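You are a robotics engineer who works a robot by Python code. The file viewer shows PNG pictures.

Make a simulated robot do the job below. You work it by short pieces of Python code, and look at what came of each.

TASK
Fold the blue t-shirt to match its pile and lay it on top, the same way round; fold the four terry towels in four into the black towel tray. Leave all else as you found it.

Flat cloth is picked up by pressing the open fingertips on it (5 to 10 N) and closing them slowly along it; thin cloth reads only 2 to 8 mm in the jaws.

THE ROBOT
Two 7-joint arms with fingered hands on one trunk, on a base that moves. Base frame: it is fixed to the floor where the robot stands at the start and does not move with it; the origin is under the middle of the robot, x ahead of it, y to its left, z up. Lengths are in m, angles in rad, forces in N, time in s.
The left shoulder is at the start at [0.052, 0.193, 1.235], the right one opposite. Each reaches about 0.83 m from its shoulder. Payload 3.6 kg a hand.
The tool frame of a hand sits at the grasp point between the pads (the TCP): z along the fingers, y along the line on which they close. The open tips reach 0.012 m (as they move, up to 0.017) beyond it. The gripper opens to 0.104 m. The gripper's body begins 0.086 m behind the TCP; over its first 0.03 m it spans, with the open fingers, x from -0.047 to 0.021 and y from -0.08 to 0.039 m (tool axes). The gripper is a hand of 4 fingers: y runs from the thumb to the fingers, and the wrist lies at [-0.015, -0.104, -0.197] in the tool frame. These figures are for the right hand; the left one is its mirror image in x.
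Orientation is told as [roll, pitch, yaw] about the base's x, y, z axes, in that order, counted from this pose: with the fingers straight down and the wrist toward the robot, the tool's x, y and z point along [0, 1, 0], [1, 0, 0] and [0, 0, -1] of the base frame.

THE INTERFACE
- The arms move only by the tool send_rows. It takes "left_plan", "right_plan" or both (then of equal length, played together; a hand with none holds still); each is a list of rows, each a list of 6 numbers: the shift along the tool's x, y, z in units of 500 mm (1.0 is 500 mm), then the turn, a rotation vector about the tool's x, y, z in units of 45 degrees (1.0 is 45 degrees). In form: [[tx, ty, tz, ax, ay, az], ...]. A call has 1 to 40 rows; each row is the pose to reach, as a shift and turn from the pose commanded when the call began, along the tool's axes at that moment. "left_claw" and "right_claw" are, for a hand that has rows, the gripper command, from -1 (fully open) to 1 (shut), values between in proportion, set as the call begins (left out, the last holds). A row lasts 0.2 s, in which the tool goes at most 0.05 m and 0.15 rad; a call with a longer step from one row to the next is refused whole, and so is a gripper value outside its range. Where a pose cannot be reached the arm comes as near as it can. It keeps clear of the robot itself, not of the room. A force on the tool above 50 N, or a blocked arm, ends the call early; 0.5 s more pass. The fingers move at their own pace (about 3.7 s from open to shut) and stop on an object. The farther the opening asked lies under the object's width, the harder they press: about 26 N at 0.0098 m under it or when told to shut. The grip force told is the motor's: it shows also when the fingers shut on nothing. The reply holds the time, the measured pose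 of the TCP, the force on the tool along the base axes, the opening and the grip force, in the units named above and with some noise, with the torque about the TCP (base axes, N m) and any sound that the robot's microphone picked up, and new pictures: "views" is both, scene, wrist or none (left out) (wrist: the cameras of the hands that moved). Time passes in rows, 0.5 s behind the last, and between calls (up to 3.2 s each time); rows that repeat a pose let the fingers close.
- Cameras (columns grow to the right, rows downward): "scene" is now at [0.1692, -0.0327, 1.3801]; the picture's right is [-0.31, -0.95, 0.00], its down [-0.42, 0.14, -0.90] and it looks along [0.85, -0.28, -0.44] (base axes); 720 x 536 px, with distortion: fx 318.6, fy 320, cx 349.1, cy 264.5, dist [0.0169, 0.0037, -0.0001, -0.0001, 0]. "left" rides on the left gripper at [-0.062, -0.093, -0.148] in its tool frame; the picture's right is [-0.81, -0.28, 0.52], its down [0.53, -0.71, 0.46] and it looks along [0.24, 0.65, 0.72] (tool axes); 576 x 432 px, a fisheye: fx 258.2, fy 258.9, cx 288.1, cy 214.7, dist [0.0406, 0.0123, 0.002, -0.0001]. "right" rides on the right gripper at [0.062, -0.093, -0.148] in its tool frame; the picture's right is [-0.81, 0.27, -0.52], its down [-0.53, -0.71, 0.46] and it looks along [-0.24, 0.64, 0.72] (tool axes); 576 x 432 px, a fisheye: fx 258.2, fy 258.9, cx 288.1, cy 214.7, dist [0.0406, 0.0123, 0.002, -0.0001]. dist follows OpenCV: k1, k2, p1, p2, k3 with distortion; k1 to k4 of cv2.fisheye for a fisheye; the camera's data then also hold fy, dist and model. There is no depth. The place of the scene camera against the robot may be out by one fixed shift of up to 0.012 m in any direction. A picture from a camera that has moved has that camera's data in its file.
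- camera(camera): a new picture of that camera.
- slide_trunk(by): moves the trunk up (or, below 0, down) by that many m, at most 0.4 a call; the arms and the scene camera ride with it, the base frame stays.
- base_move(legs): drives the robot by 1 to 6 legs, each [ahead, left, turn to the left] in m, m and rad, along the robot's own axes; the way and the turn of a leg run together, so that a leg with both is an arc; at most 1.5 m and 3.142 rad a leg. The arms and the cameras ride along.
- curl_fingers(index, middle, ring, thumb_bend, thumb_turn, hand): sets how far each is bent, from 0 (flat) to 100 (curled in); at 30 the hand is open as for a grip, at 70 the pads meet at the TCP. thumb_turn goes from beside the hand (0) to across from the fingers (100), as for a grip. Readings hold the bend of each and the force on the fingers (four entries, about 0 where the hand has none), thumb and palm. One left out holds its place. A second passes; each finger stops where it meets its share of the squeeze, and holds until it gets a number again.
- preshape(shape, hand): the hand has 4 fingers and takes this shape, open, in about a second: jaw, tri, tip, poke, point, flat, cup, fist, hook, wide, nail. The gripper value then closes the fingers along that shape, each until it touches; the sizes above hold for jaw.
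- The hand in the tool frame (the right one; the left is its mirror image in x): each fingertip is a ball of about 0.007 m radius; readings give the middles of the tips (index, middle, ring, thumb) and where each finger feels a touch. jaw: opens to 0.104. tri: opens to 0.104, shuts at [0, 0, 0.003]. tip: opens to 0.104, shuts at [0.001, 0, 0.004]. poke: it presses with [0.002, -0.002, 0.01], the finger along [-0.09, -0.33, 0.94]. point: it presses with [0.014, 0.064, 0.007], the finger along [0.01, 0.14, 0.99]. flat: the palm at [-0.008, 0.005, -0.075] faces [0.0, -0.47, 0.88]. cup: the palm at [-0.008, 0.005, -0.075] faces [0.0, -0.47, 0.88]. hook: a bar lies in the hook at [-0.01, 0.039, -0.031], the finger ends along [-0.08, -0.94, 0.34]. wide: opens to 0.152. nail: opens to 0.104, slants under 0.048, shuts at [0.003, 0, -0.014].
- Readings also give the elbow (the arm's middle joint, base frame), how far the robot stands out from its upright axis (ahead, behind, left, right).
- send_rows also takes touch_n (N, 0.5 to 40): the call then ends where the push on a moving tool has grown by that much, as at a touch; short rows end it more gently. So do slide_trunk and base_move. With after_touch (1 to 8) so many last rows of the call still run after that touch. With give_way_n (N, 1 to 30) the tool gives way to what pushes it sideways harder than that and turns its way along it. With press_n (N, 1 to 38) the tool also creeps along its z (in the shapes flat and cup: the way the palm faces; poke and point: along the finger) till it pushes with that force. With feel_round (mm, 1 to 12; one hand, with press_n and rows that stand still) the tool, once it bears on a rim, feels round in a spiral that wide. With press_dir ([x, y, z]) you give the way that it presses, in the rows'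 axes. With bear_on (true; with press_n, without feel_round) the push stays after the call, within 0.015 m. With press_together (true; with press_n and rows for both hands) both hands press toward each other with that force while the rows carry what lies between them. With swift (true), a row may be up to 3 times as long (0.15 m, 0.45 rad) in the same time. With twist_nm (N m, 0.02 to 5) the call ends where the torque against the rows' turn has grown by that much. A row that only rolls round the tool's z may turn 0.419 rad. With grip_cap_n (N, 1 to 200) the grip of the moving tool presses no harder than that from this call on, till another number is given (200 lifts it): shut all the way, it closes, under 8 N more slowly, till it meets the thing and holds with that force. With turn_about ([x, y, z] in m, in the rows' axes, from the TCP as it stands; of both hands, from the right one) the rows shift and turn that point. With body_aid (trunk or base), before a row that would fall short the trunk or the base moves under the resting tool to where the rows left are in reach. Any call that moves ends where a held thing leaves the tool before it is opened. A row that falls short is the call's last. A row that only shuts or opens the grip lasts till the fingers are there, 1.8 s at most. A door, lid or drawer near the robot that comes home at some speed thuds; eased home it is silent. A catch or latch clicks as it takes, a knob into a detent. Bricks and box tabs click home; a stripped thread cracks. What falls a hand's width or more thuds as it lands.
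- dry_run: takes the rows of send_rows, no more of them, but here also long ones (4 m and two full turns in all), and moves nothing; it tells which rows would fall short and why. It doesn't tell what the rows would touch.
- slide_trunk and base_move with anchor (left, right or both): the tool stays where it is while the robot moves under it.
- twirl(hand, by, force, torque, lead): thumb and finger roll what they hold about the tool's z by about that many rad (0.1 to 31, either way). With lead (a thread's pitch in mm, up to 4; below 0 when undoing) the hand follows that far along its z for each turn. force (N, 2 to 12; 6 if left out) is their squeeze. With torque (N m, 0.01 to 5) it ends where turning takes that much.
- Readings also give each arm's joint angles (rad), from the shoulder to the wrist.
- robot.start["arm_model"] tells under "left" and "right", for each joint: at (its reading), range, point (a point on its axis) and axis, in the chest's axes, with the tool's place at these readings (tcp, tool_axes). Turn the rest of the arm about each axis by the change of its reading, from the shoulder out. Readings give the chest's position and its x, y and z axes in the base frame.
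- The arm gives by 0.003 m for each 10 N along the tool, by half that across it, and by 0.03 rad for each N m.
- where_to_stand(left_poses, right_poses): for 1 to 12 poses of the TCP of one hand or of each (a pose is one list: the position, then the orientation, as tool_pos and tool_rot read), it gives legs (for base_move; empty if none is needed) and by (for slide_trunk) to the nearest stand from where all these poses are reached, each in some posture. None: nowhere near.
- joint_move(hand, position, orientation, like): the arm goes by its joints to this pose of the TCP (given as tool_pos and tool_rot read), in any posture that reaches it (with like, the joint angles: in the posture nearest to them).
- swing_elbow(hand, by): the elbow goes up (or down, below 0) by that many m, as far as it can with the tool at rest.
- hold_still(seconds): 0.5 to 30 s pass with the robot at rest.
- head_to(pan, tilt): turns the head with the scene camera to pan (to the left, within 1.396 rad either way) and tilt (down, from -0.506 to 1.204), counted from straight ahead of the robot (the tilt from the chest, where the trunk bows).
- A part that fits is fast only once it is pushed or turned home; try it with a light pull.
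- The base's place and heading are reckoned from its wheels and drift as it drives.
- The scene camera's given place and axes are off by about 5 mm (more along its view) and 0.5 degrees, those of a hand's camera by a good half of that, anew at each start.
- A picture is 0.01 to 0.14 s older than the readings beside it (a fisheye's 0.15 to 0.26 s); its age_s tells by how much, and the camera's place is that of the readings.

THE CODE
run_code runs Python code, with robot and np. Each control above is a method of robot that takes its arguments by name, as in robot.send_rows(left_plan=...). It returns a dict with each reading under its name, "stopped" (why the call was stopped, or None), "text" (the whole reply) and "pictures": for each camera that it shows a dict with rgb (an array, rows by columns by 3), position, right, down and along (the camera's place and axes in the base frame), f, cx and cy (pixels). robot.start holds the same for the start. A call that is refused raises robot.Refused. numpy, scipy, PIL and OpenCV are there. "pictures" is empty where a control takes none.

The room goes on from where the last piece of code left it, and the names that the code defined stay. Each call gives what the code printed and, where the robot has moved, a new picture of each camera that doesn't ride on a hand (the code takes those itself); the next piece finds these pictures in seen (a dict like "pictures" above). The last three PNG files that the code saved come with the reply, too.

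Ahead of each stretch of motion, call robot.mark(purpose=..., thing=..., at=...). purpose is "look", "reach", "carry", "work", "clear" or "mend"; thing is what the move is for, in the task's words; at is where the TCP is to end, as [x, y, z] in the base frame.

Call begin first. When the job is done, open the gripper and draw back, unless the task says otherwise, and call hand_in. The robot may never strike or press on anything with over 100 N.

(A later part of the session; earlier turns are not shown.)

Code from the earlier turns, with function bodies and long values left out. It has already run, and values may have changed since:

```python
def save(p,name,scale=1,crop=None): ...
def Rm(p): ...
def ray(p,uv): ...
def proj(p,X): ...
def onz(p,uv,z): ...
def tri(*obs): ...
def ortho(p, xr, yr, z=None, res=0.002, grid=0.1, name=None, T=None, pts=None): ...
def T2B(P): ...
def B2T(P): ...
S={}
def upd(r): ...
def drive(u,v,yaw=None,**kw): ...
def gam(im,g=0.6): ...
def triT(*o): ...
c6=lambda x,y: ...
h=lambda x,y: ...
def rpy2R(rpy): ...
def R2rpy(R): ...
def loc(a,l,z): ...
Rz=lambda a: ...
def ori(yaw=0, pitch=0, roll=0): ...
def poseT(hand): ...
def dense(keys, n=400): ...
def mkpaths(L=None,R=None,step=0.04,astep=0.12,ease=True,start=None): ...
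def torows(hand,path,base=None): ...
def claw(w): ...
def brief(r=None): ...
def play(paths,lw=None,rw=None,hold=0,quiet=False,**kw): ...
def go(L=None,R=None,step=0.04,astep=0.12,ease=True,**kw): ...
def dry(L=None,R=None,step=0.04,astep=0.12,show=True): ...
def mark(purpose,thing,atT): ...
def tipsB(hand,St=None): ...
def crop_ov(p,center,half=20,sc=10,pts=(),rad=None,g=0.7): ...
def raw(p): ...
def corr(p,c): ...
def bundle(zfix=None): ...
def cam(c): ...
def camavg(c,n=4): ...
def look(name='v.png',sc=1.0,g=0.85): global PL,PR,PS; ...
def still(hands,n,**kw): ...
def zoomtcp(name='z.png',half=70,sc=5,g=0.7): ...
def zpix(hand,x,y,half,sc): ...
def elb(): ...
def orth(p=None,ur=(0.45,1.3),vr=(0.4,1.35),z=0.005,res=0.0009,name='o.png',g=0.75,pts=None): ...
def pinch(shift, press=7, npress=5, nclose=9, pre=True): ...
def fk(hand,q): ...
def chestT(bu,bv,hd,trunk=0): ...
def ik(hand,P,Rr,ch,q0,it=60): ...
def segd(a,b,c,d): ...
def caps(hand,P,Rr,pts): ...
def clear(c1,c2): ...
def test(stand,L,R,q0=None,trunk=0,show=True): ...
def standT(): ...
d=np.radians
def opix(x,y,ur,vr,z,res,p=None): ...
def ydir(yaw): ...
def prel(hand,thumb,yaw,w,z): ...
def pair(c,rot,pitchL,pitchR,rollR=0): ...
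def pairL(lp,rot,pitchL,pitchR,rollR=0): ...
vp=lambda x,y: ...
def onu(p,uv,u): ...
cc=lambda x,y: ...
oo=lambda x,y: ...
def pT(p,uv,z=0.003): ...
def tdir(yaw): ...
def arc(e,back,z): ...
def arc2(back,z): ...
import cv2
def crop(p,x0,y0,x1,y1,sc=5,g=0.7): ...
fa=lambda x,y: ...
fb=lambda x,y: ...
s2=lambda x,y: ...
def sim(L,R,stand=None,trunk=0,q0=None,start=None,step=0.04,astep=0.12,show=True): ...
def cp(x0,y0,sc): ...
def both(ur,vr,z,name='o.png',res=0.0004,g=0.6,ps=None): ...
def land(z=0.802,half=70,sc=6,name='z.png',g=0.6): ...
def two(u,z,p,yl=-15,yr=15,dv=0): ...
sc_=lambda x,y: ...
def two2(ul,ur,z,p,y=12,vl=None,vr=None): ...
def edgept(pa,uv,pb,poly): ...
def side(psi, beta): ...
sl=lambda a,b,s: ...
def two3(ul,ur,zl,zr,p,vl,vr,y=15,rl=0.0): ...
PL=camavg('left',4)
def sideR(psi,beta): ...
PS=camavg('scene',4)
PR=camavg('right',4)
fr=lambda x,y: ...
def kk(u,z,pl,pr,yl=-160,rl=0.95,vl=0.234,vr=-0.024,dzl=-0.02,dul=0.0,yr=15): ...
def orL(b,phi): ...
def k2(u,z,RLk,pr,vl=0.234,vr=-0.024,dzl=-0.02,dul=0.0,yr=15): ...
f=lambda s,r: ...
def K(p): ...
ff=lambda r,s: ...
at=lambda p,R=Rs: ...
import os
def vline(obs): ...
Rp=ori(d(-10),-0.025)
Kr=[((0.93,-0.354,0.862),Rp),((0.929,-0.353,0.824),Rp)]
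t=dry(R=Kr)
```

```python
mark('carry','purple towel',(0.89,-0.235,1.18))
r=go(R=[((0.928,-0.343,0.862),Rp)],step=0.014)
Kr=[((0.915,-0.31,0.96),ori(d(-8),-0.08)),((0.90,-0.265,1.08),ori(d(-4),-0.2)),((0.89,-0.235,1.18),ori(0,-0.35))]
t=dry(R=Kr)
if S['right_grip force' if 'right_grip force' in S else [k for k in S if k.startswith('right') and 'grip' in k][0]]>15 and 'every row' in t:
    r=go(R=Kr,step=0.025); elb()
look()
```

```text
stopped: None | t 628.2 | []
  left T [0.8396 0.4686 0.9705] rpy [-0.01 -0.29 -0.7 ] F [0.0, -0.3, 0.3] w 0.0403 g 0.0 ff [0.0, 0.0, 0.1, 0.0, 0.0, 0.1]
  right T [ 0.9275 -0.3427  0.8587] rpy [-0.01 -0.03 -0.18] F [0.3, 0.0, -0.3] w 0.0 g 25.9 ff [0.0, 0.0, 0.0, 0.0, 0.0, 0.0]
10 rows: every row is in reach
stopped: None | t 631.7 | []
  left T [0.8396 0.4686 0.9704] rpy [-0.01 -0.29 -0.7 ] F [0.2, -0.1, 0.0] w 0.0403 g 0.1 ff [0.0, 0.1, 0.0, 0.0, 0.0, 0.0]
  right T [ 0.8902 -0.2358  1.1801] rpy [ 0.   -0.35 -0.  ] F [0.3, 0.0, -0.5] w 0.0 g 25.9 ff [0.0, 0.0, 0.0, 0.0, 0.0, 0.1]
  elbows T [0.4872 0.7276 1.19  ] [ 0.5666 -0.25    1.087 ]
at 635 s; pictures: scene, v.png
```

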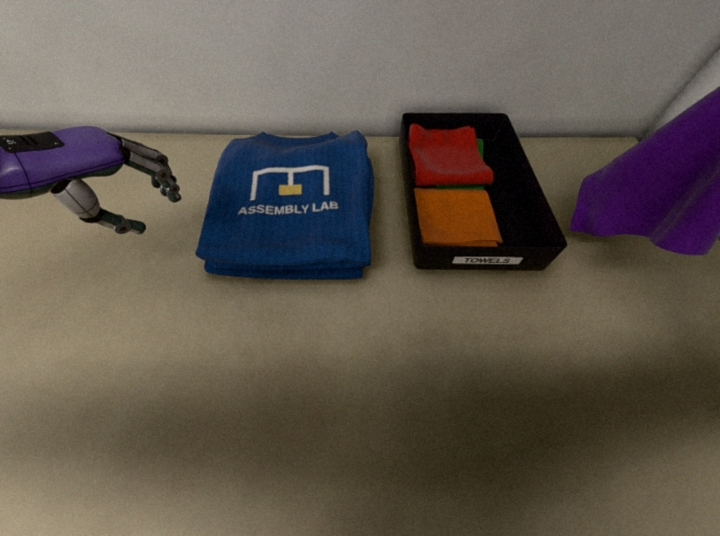

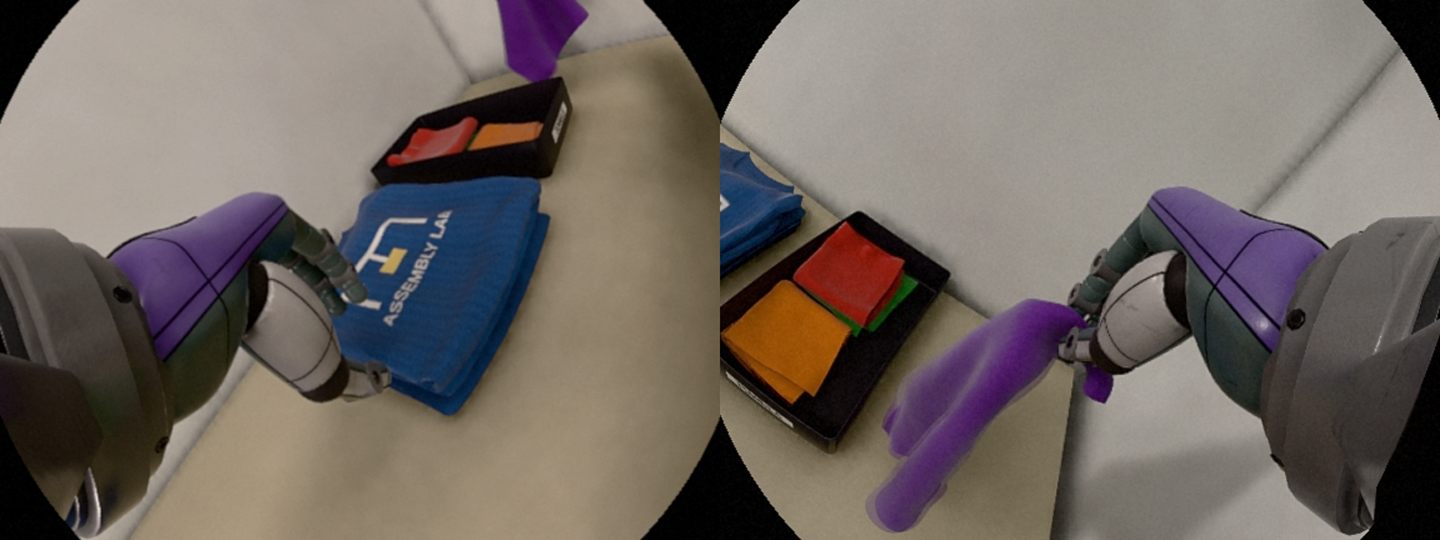

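```python
mark('carry','purple towel',(0.765,0.10,1.23))
r=upd(robot.slide_trunk(by=0.05))
r=drive(0.237,0.22); brief(r)
Kr=[((0.74,-0.08,1.232),ori(d(3),-0.38)),((0.76,0.10,1.23),ori(d(8),-0.4))]
t=dry(R=Kr); sim(None,Kr)
if 'every row' in t:
    r=go(R=Kr,step=0.025,hold=2); elb()
    look(); look()
```

```text
leg [-0.157 -0.004  0.004] stopped None now T [0.2405 0.2194] 0.277
stopped: None | t 638.1 | []
  left T [0.6885 0.4654 1.0206] rpy [-0.  -0.3 -0.7] F [0.3, -0.4, 0.1] w 0.0403 g 0.1 ff [0.0, 0.1, 0.1, 0.1, 0.0, 0.1]
  right T [ 0.7412 -0.2386  1.2304] rpy [ 0.   -0.35  0.  ] F [0.7, 0.0, -0.4] w 0.0 g 25.8 ff [0.0, 0.1, 0.0, 0.0, 0.0, 0.1]
10 rows: every row is in reach
sim: max err [0.0001 0.0001] min clear 0.265 min elbow z [1.2065 1.1626] R elbow v min -0.27 j4 max [2.17 2.24] q end [ 0.5  1.5 -0.3  2.2  1.5 -0.5 -0.2] [ 1.6  0.6 -0.6  2.2  0.7 -1.8  0.8]
stopped: None | t 642.3 | []
  left T [0.6888 0.4655 1.0203] rpy [-0.  -0.3 -0.7] F [0.2, -0.1, -0.1] w 0.0403 g 0.1 ff [0.0, 0.0, 0.0, 0.1, 0.0, 0.0]
  right T [0.7606 0.1005 1.2296] rpy [ 0.   -0.4   0.14] F [0.3, 0.1, -0.4] w 0.0 g 26.0 ff [0.0, 0.0, 0.0, 0.0, 0.0, 0.0]
  elbows T [0.3267 0.7216 1.201 ] [ 0.5542 -0.1385  1.165 ]
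at 648 s; pictures: scene, v.png
```

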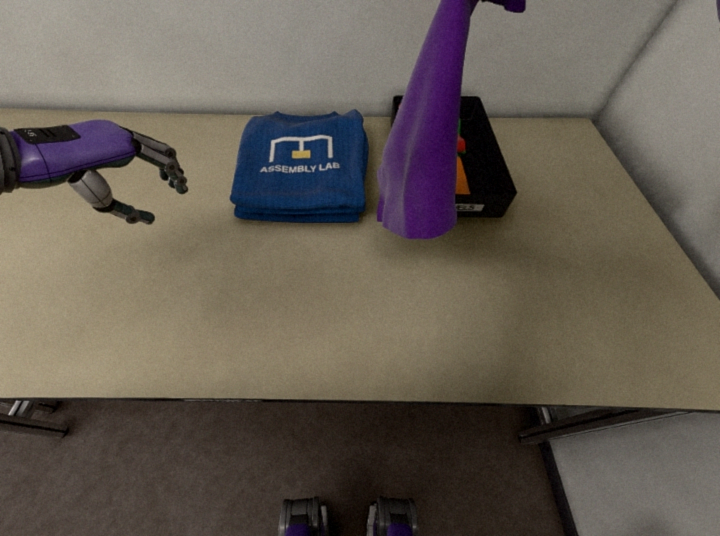

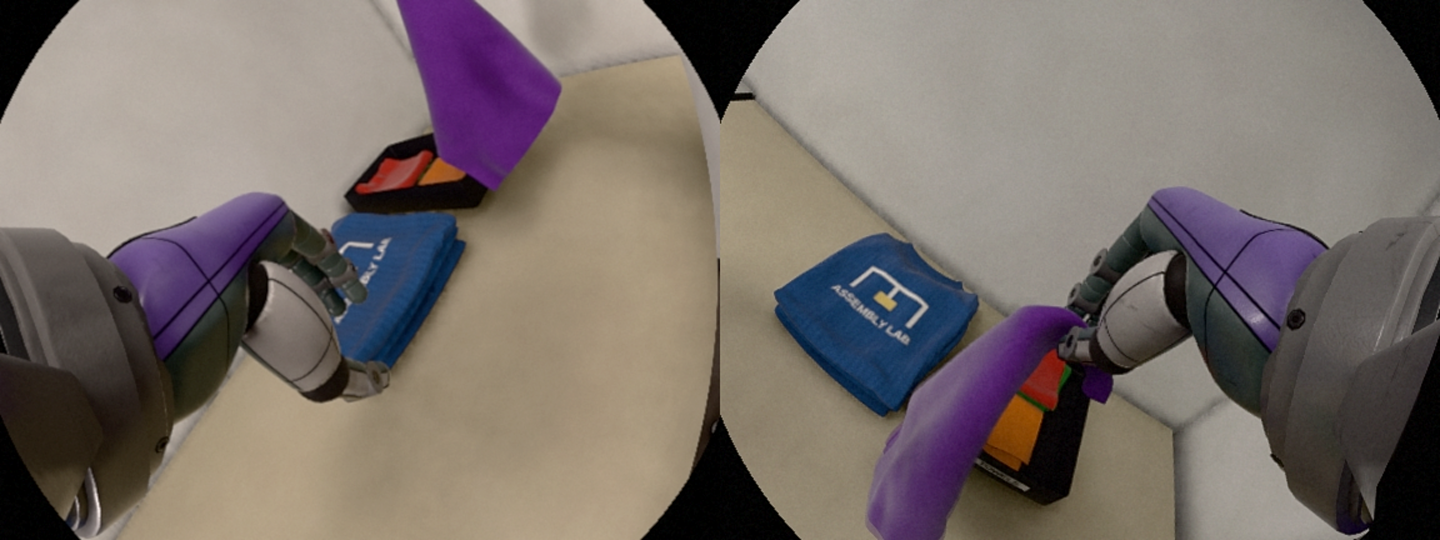

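```python
look()
save(np.hstack([crop(PS,360,0,540,250,4,0.45),crop(PL,300,0,480,170,4,0.45).repeat(1,0)[:0].reshape(0,720,3) if False else cv2.resize(crop(PL,300,0,480,250,4,0.45),(720,1000))]),'a.png',1)
save(crop(PR,100,220,330,432,5,0.45),'b.png',1)
```

```text
at 649 s; pictures: v.png, a.png, b.png
```

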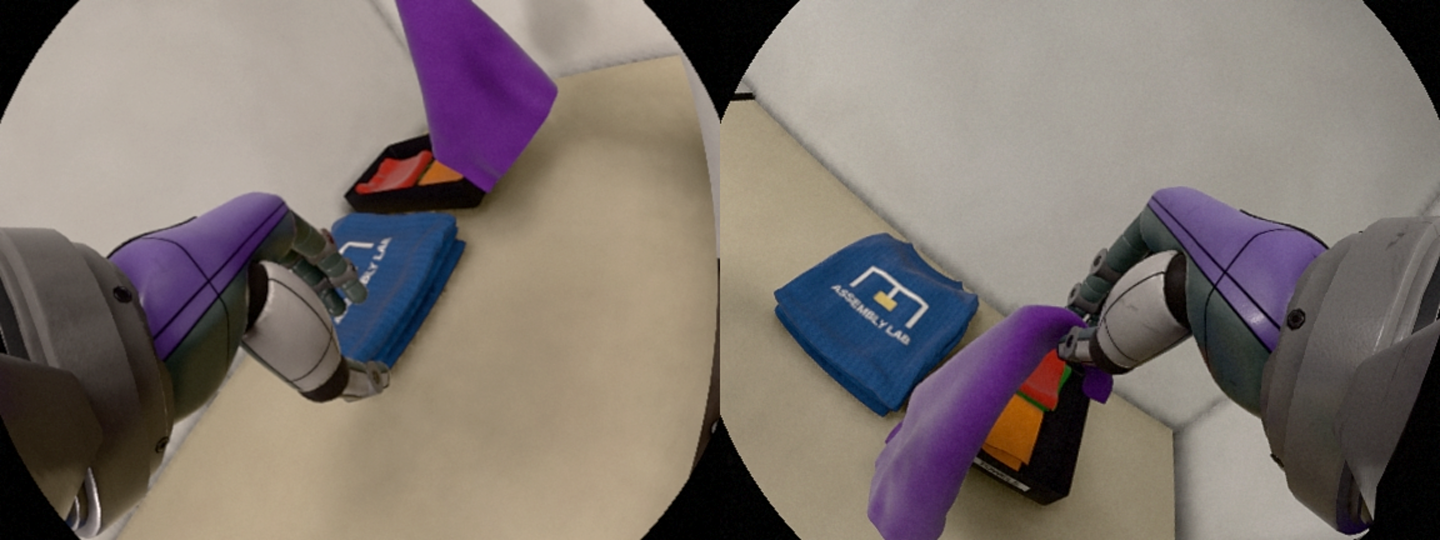

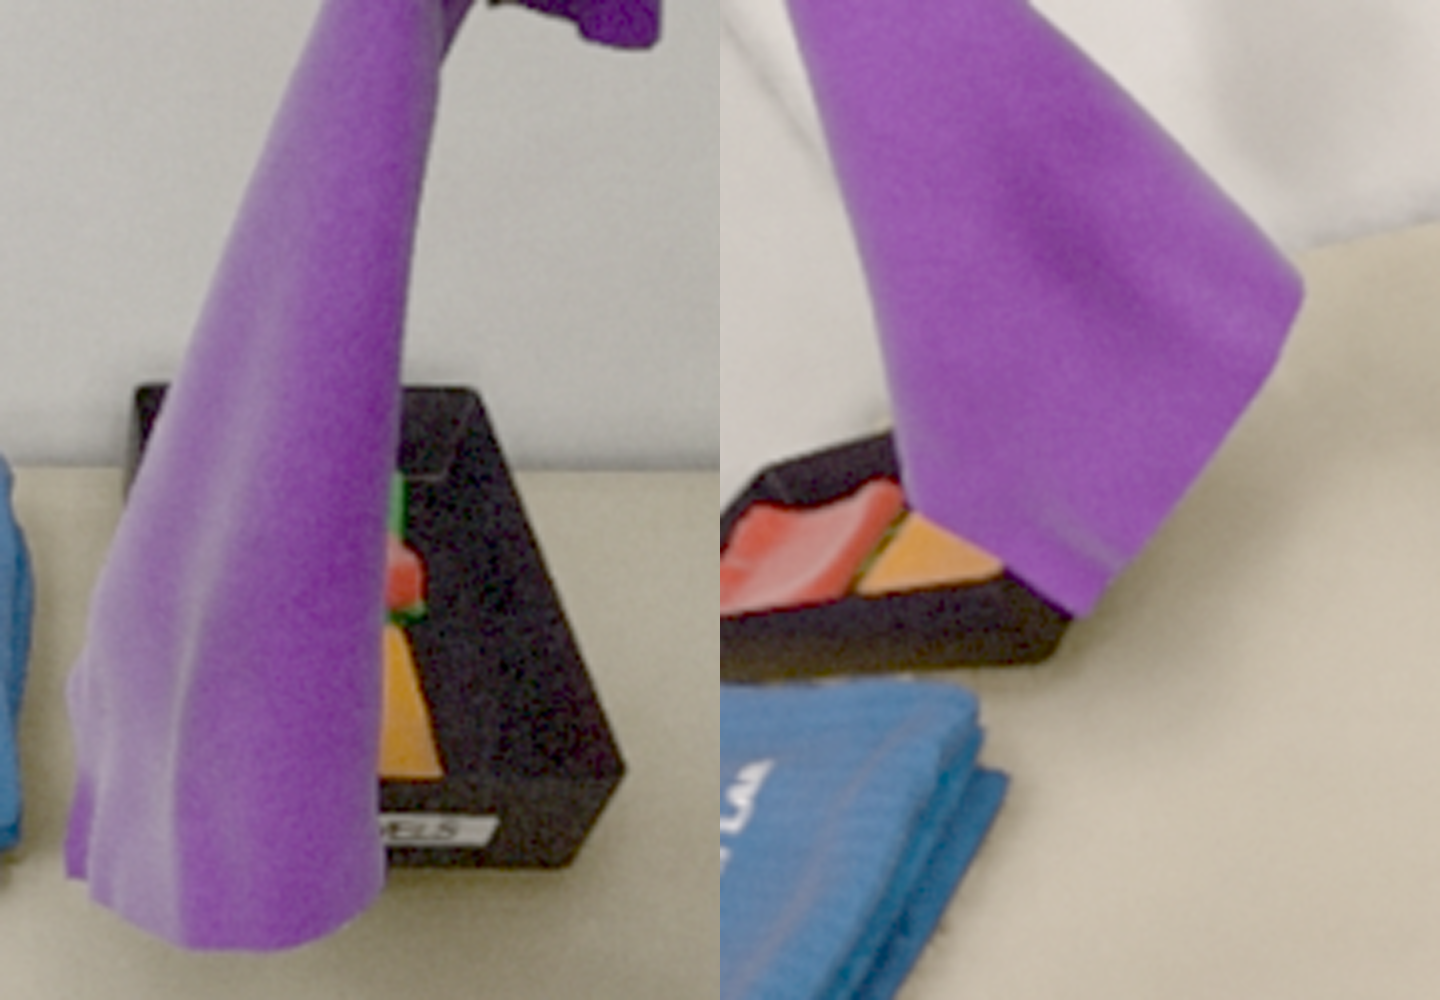

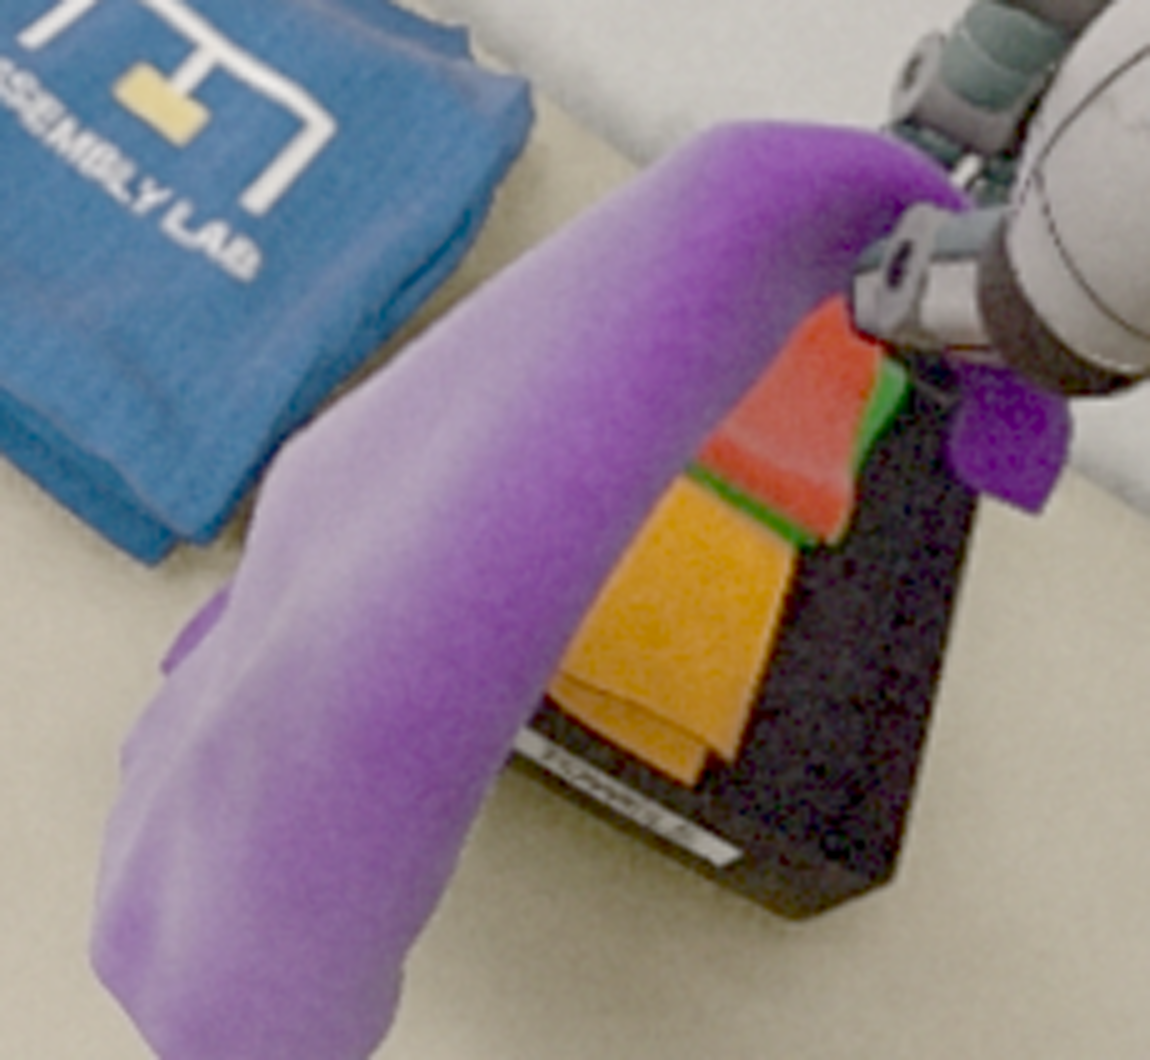

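```python
Kr=[((0.765,0.11,1.235),ori(d(50),-0.25,-0.55)),((0.76,0.12,1.24),ori(d(100),-0.08,-1.05)),((0.745,0.13,1.245),ori(d(145),0,-1.3))]
t=dry(R=Kr); sim(None,Kr)
for k in Kr: print(k[1].round(2).T.tolist())
```

```text
23 rows: every row is in reach
sim: max err [0.     0.0001] min clear 0.265 min elbow z [1.2037 1.1292] R elbow v min -0.21 j4 max [2.17 2.2 ] q end [ 0.5  1.5 -0.3  2.2  1.5 -0.6 -0.2] [ 1.4  0.7 -0.4  1.7  2.2 -1.4 -2.1]
[[-0.57, 0.65, -0.51], [0.62, 0.74, 0.25], [0.54, -0.17, -0.83]]
[[-0.5, -0.02, -0.86], [-0.17, 0.98, 0.08], [0.85, 0.19, -0.5]]
[[-0.15, -0.22, -0.96], [-0.82, 0.57, -0.0], [0.55, 0.79, -0.27]]
at 649 s; pictures: scene
```

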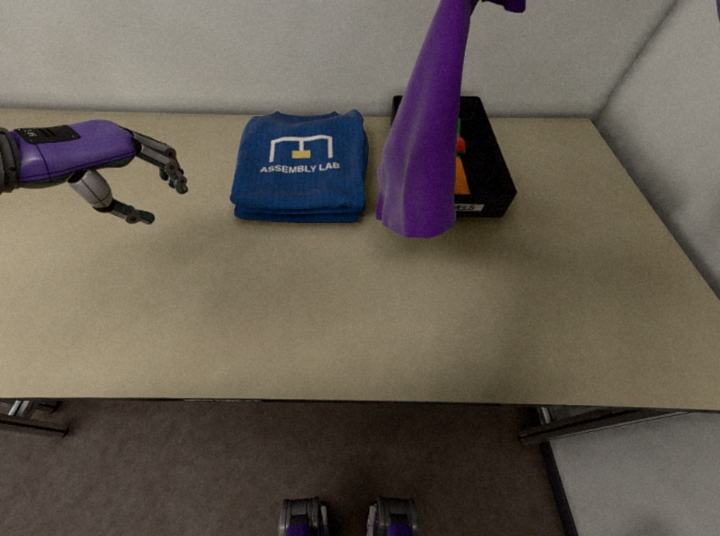

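```python
RL0=poseT('left')[1]; RL1=side(d(15),d(10))
Lk=[((0.70,0.45,1.015),sl(RL0,RL1,0.3)),((0.715,0.41,1.0),sl(RL0,RL1,0.7)),((0.72,0.37,0.99),RL1)]
t=dry(L=Lk,R=Kr); sim(Lk,Kr)
if 'every row' in t:
    mark('reach','purple towel second corner',(0.72,0.37,0.99))
    r=go(L=Lk,R=Kr,step=0.025,astep=0.1,hold=2,lw=0.036); elb()
    look(); look(); look()
    save(np.hstack([crop(PS,320,0,520,250,4,0.45),crop(PL,270,120,576,370,4,0.45)])[:, :1990],'a.png',1)
```

```text
23 rows: every row is in reach
sim: max err [0.0003 0.0001] min clear 0.265 min elbow z [1.0608 1.1292] R elbow v min -0.21 j4 max [2.16 2.2 ] q end [ 0.4  1.  -0.4  2.   2.1 -0.1  0.2] [ 1.4  0.7 -0.4  1.7  2.2 -1.4 -2.1]
stopped: None | t 654.7 | []
  left T [0.7202 0.3702 0.9898] rpy [-1.39  0.    0.26] F [-0.5, 0.4, 0.3] w 0.0371 g 0.0 ff [0.1, 0.0, 0.0, 0.0, 0.1, 0.1]
  right T [0.7454 0.1295 1.2451] rpy [-1.3  -0.    2.53] F [0.2, 0.5, -0.4] w 0.0 g 26.1 ff [0.0, 0.0, 0.0, 0.0, 0.1, 0.0]
  elbows T [0.319  0.6719 1.061 ] [ 0.5202 -0.1633  1.124 ]
at 657 s; pictures: scene, v.png, a.png
```

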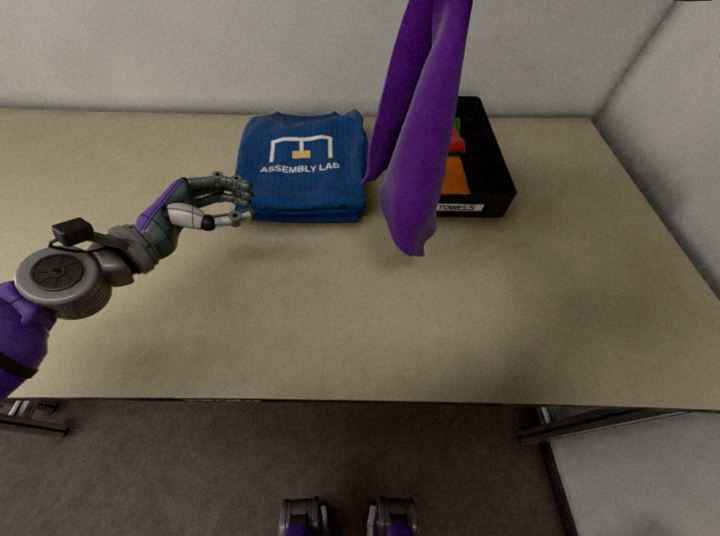

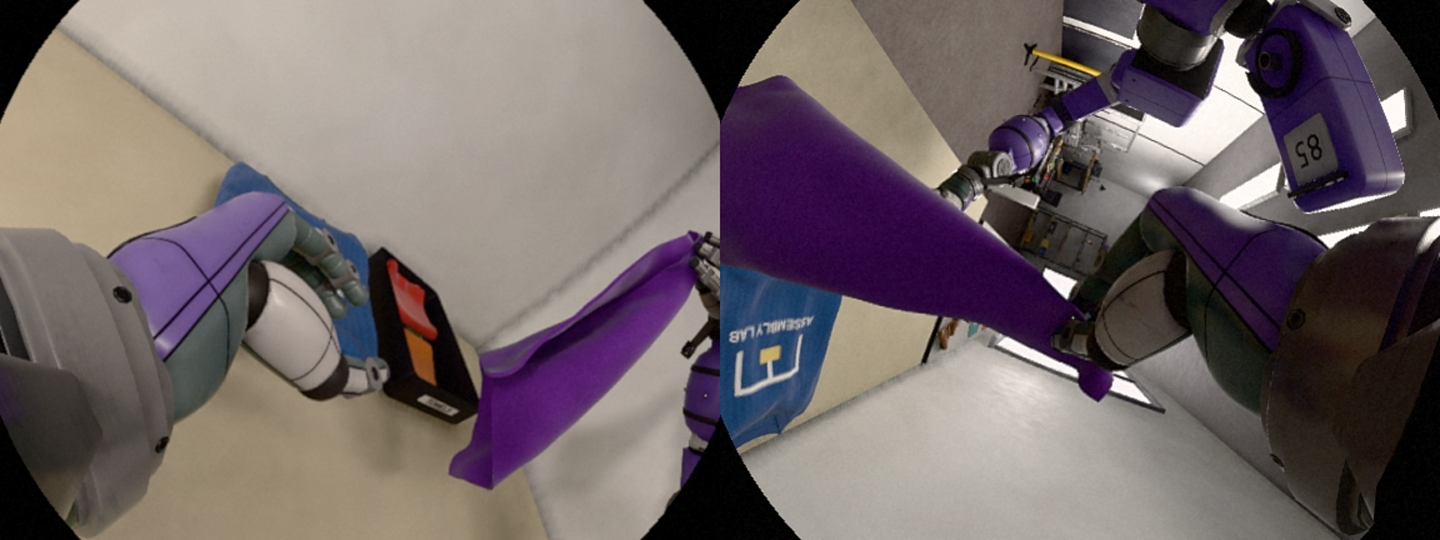

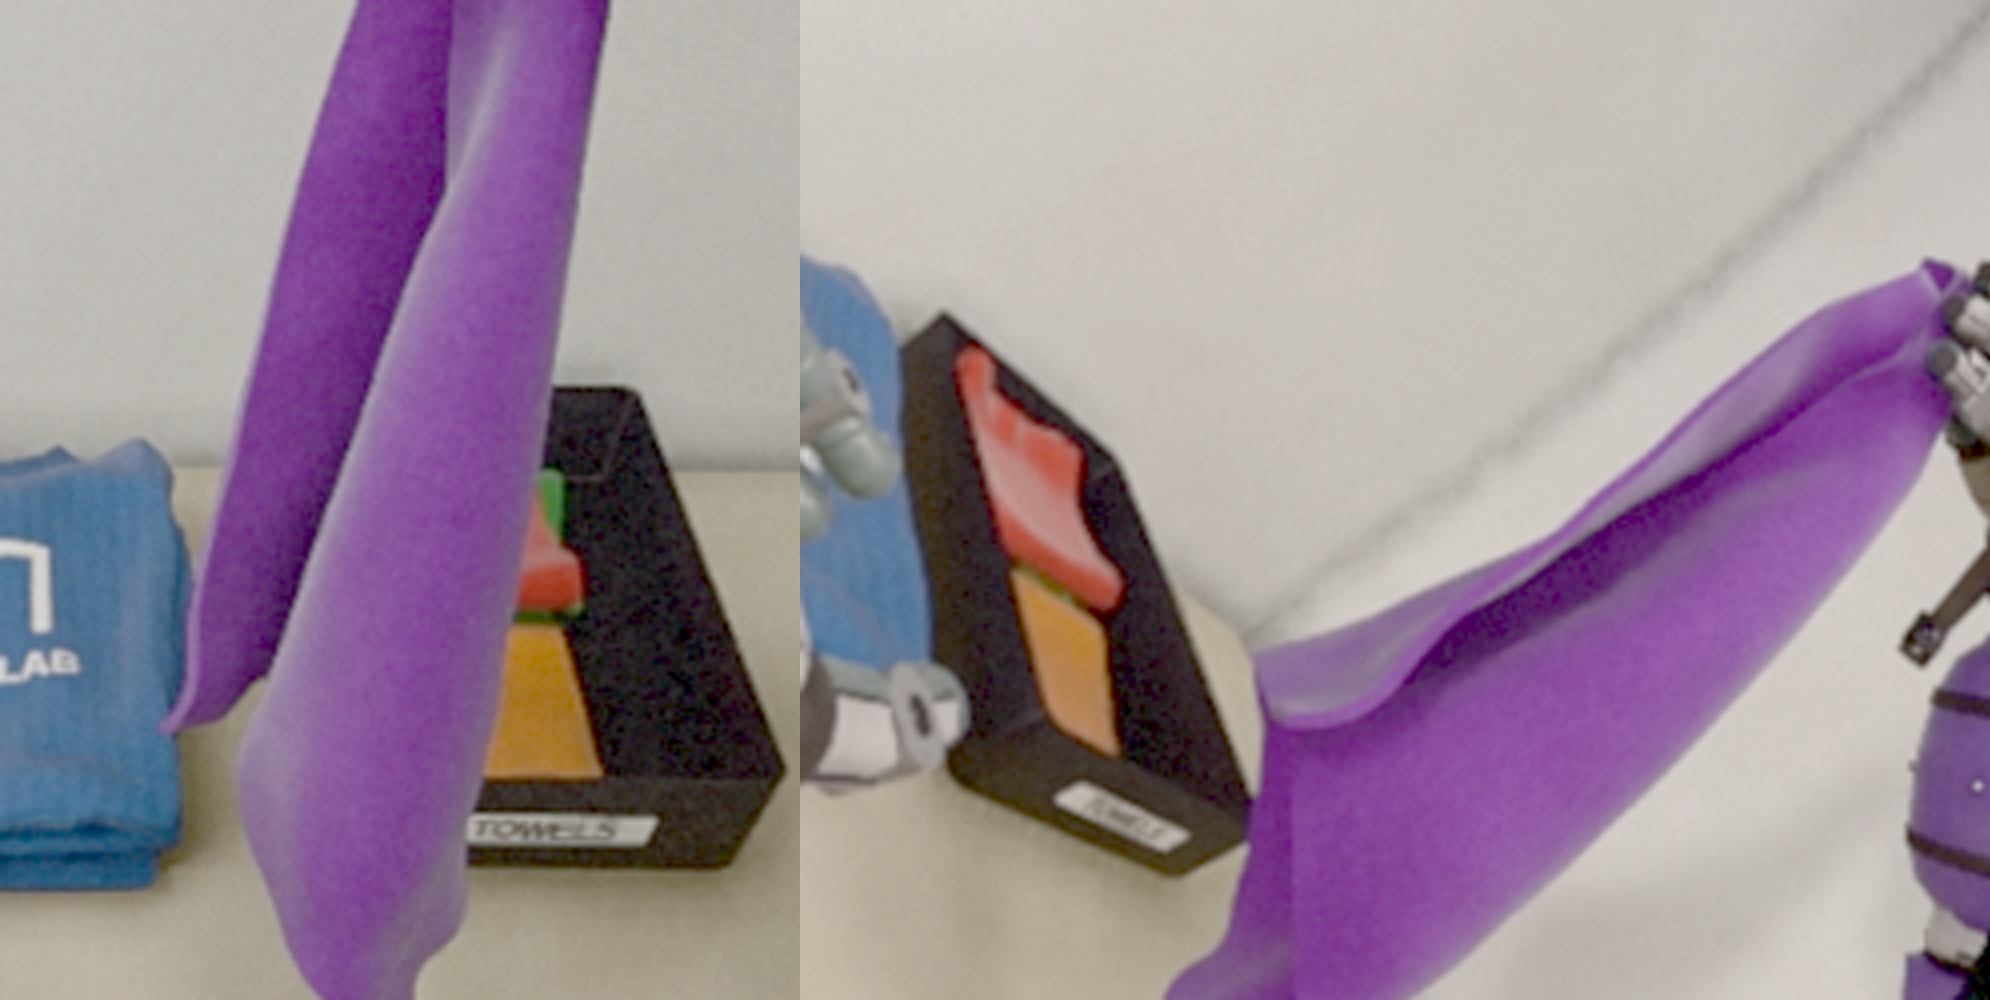

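```python
look()
save(np.hstack([crop(PS,340,110,420,210,10,0.45),crop(PL,360,230,470,330,10,0.45)]),'a.png',1)
```

```text
at 657 s; pictures: v.png, a.png
```

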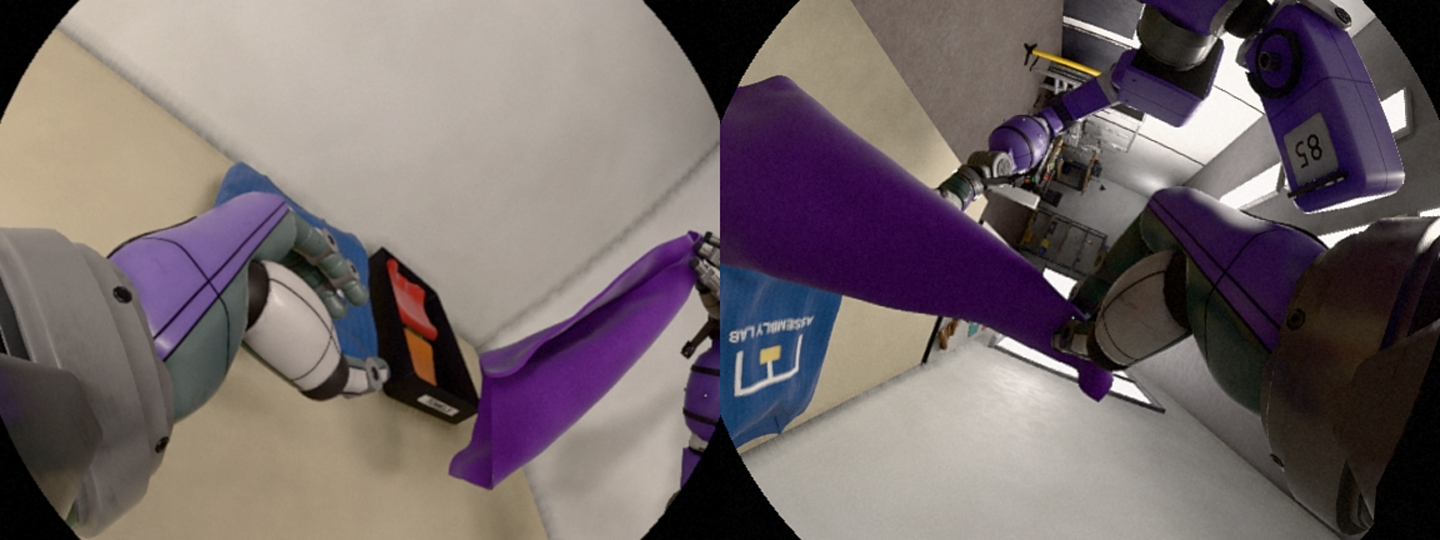

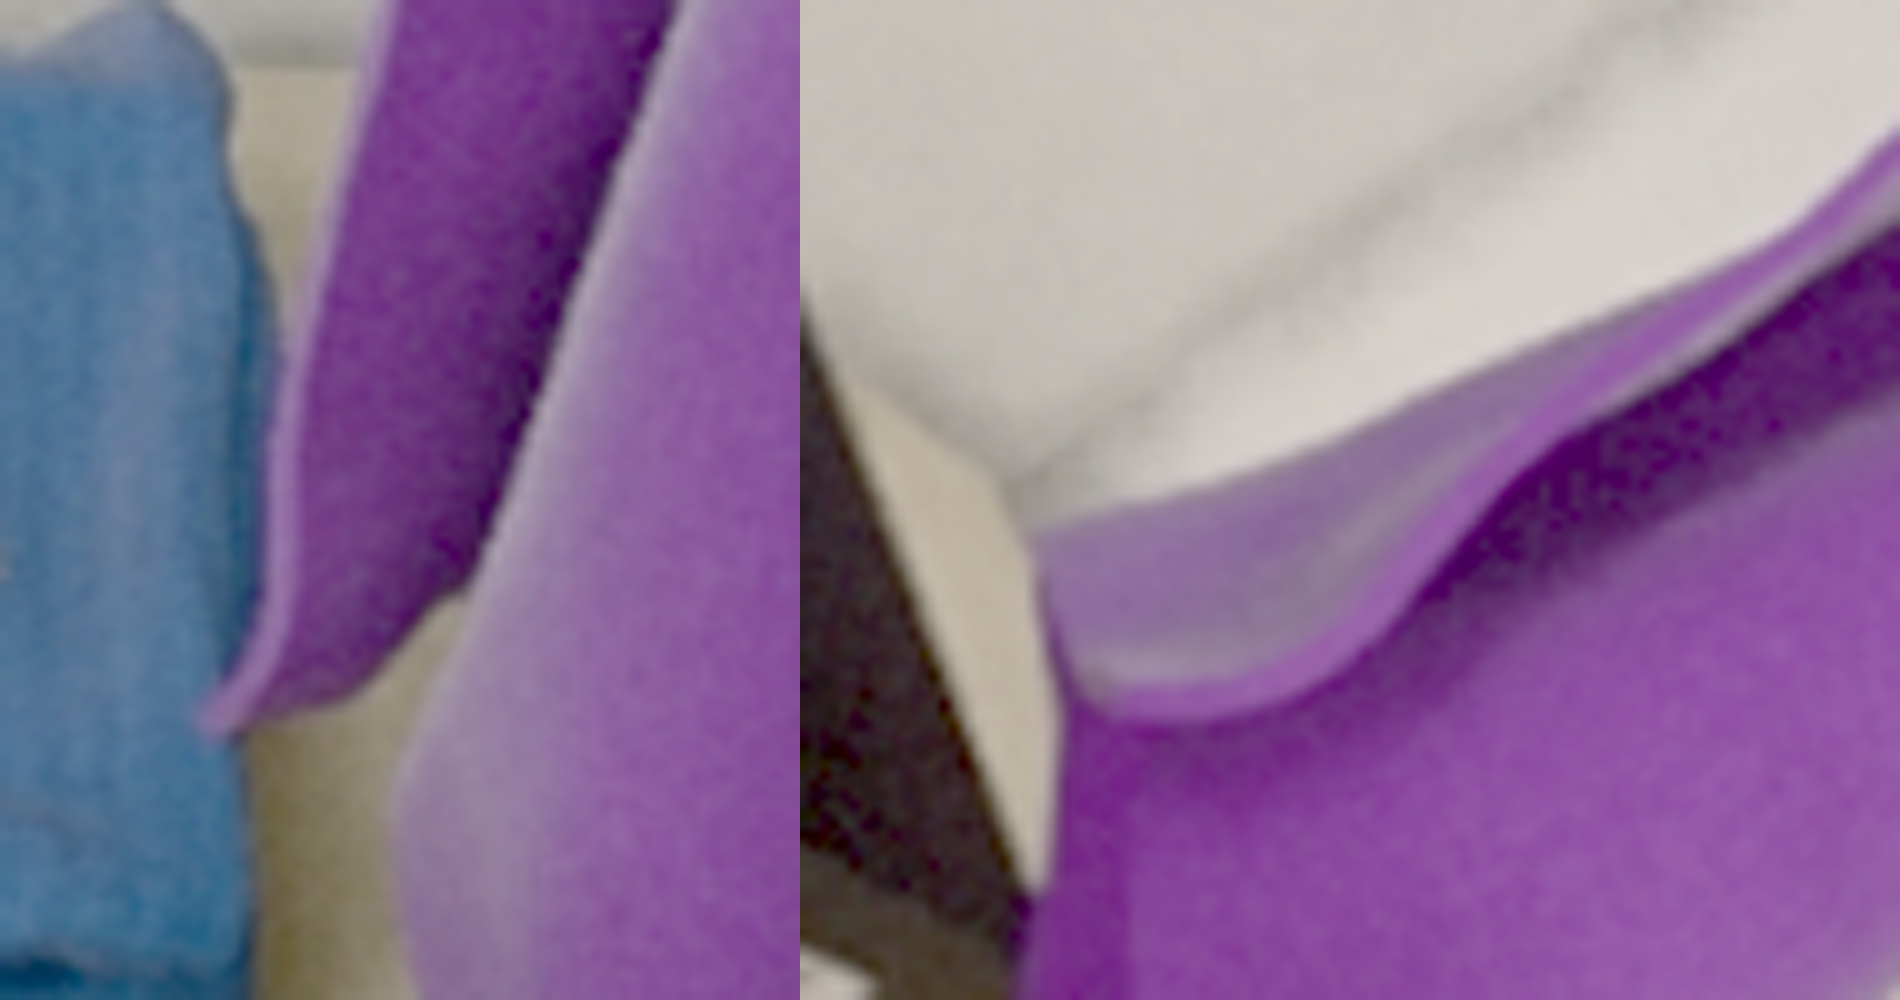

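```python
cS=cp(340,110,10); cL=cp(360,230,10)
print('tip',triT((PS,cS(215,725)),(PL,cL(1105-800,703))))
pl=[cL(x-800,y) for x,y in [(1105,703),(1200,702),(1290,682),(1370,625),(1440,530),(1520,430),(1620,345),(1750,270),(1890,160)]]
for q in [(255,670),(280,580),(285,470),(310,310),(345,160),(375,20)]: print('edge',edgept(PS,cS(*q),PL,pl))
pl=[cL(x-800,y) for x,y in [(1105,703),(1065,670),(1048,610),(1035,535)]]
for q in [(280,712),(350,692),(400,645),(440,602)]: print('lower',edgept(PS,cS(*q),PL,pl))
print(B2T(PL['position']))
print('inner fold silhouette',[onu(PS,cS(*q),0.745).round(3) for q in [(400,800),(480,570),(560,330)]])
```

```text
tip (array([0.7486, 0.2024, 0.9988]), [[0.1, 0.6], [0.2, -0.7]])
edge (array([0.7401, 0.1976, 1.0176]), np.float64(0.0))
edge (array([0.7427, 0.1946, 1.031 ]), np.float64(0.2))
edge (array([0.7485, 0.1945, 1.0447]), np.float64(0.0))
edge (array([0.755 , 0.192 , 1.0646]), np.float64(0.2))
edge (array([0.7557, 0.1888, 1.0856]), np.float64(0.0))
edge (array([0.7573, 0.1862, 1.1028]), np.float64(0.2))
lower (array([0.7601, 0.1922, 0.9924]), np.float64(0.0))
lower (array([0.7686, 0.181 , 0.9889]), np.float64(0.0))
lower (array([0.7815, 0.1726, 0.9872]), np.float64(0.0))
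lower (array([0.7921, 0.1656, 0.9866]), np.float64(0.2))
[0.5967 0.4758 1.0783]
inner fold silhouette [array([0.745, 0.174, 0.989]), array([0.745, 0.167, 1.031]), array([0.745, 0.16 , 1.069])]
at 657 s; pictures: none, as the robot has not moved
```

```python
Rg=side(d(46),d(5)); zz=Rg[:,2]
G=np.array([0.759,0.185,1.011])
keys=[((0.70,0.30,1.005),sl(poseT('left')[1],Rg,0.6)),(tuple(G-0.075*zz),Rg),(tuple(G-0.04*zz),Rg)]
t=dry(L=keys+[(tuple(G),Rg)])
if 'every row' in t:
    mark('reach','purple towel second corner',G)
    r=go(L=keys,step=0.025,lw=0.032); elb()
    look()
    E=[(0.7486,0.2024,0.9988),(0.7401,0.1976,1.0176),(0.7427,0.1946,1.031),(0.76,0.192,0.9924),(0.7686,0.181,0.9889)]
    def show2():
        a=crop_ov(PL,proj(PL,np.array(S['left_tool_pos']))[0],70,6,pts=[T2B(np.array(e)) for e in E]+[T2B(G)],rad=0.002,g=0.5)
        b=crop_ov(PS,proj(PS,np.array(S['left_tool_pos']))[0],52,8,pts=[T2B(np.array(e)) for e in E]+[T2B(G)],rad=0.002,g=0.5)
        save(np.hstack([a,cv2.resize(b,(a.shape[1],a.shape[0]))]),'z.png',1)
    show2()
```

```text
8 rows: every row is in reach
stopped: None | t 658.9 | []
  left T [0.7302 0.2129 1.0153] rpy [-1.49 -0.    0.8 ] F [-1.0, -1.5, 1.3] w 0.032 g 0.1 ff [0.0, 0.0, 0.0, 0.0, 0.0, 0.0]
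  right T [0.7447 0.1297 1.2449] rpy [-1.3  -0.    2.53] F [0.2, 0.3, -0.1] w 0.0 g 25.9 ff [0.1, 0.1, 0.1, 0.0, 0.0, 0.1]
  elbows T [0.3964 0.5329 0.964 ] [ 0.519 -0.164  1.124]
at 661 s; pictures: scene, v.png, z.png
```

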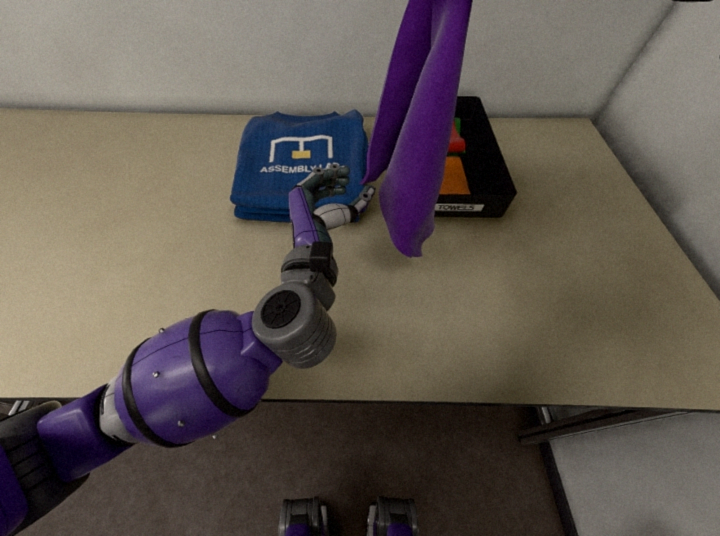

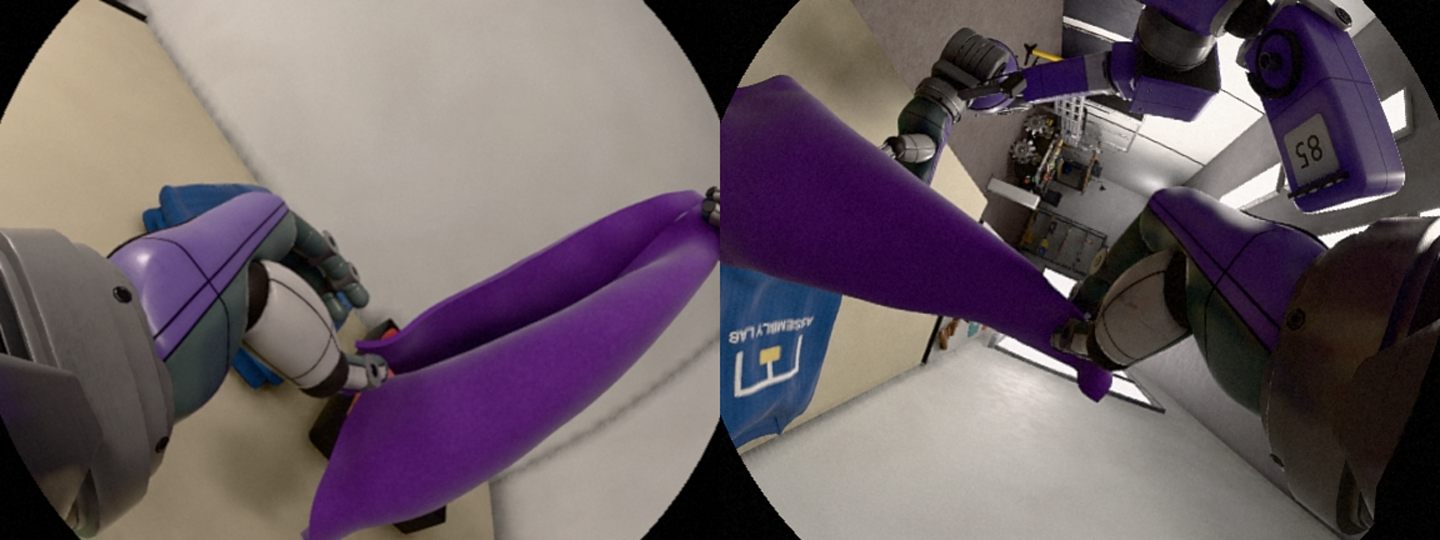

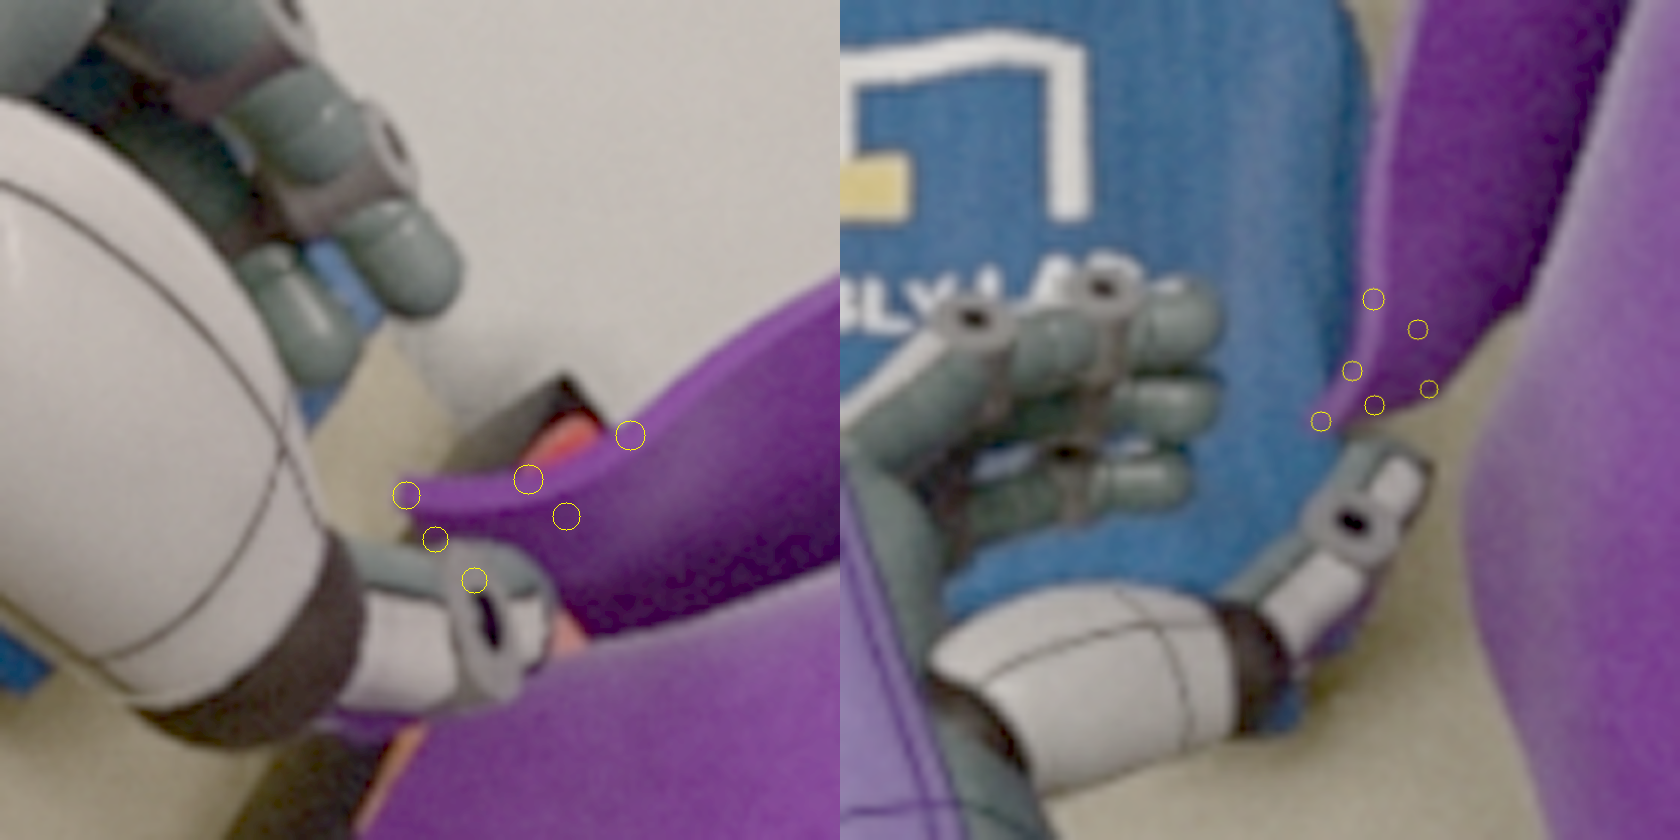

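```python
G=np.array([0.760,0.184,1.013])
r=go(L=[(tuple(G),Rg)],step=0.012)
look(); show2()
```

```text
stopped: None | t 662.0 | []
  left T [0.7601 0.1835 1.0133] rpy [-1.48  0.    0.8 ] F [-0.9, -1.2, 1.0] w 0.032 g 0.1 ff [0.0, 0.0, 0.1, 0.1, 0.0, 0.1]
  right T [0.7448 0.1296 1.2448] rpy [-1.3  -0.    2.53] F [0.2, 0.2, -0.2] w 0.0 g 26.0 ff [0.0, 0.1, 0.0, 0.0, 0.1, 0.0]
at 662 s; pictures: scene, v.png, z.png
```

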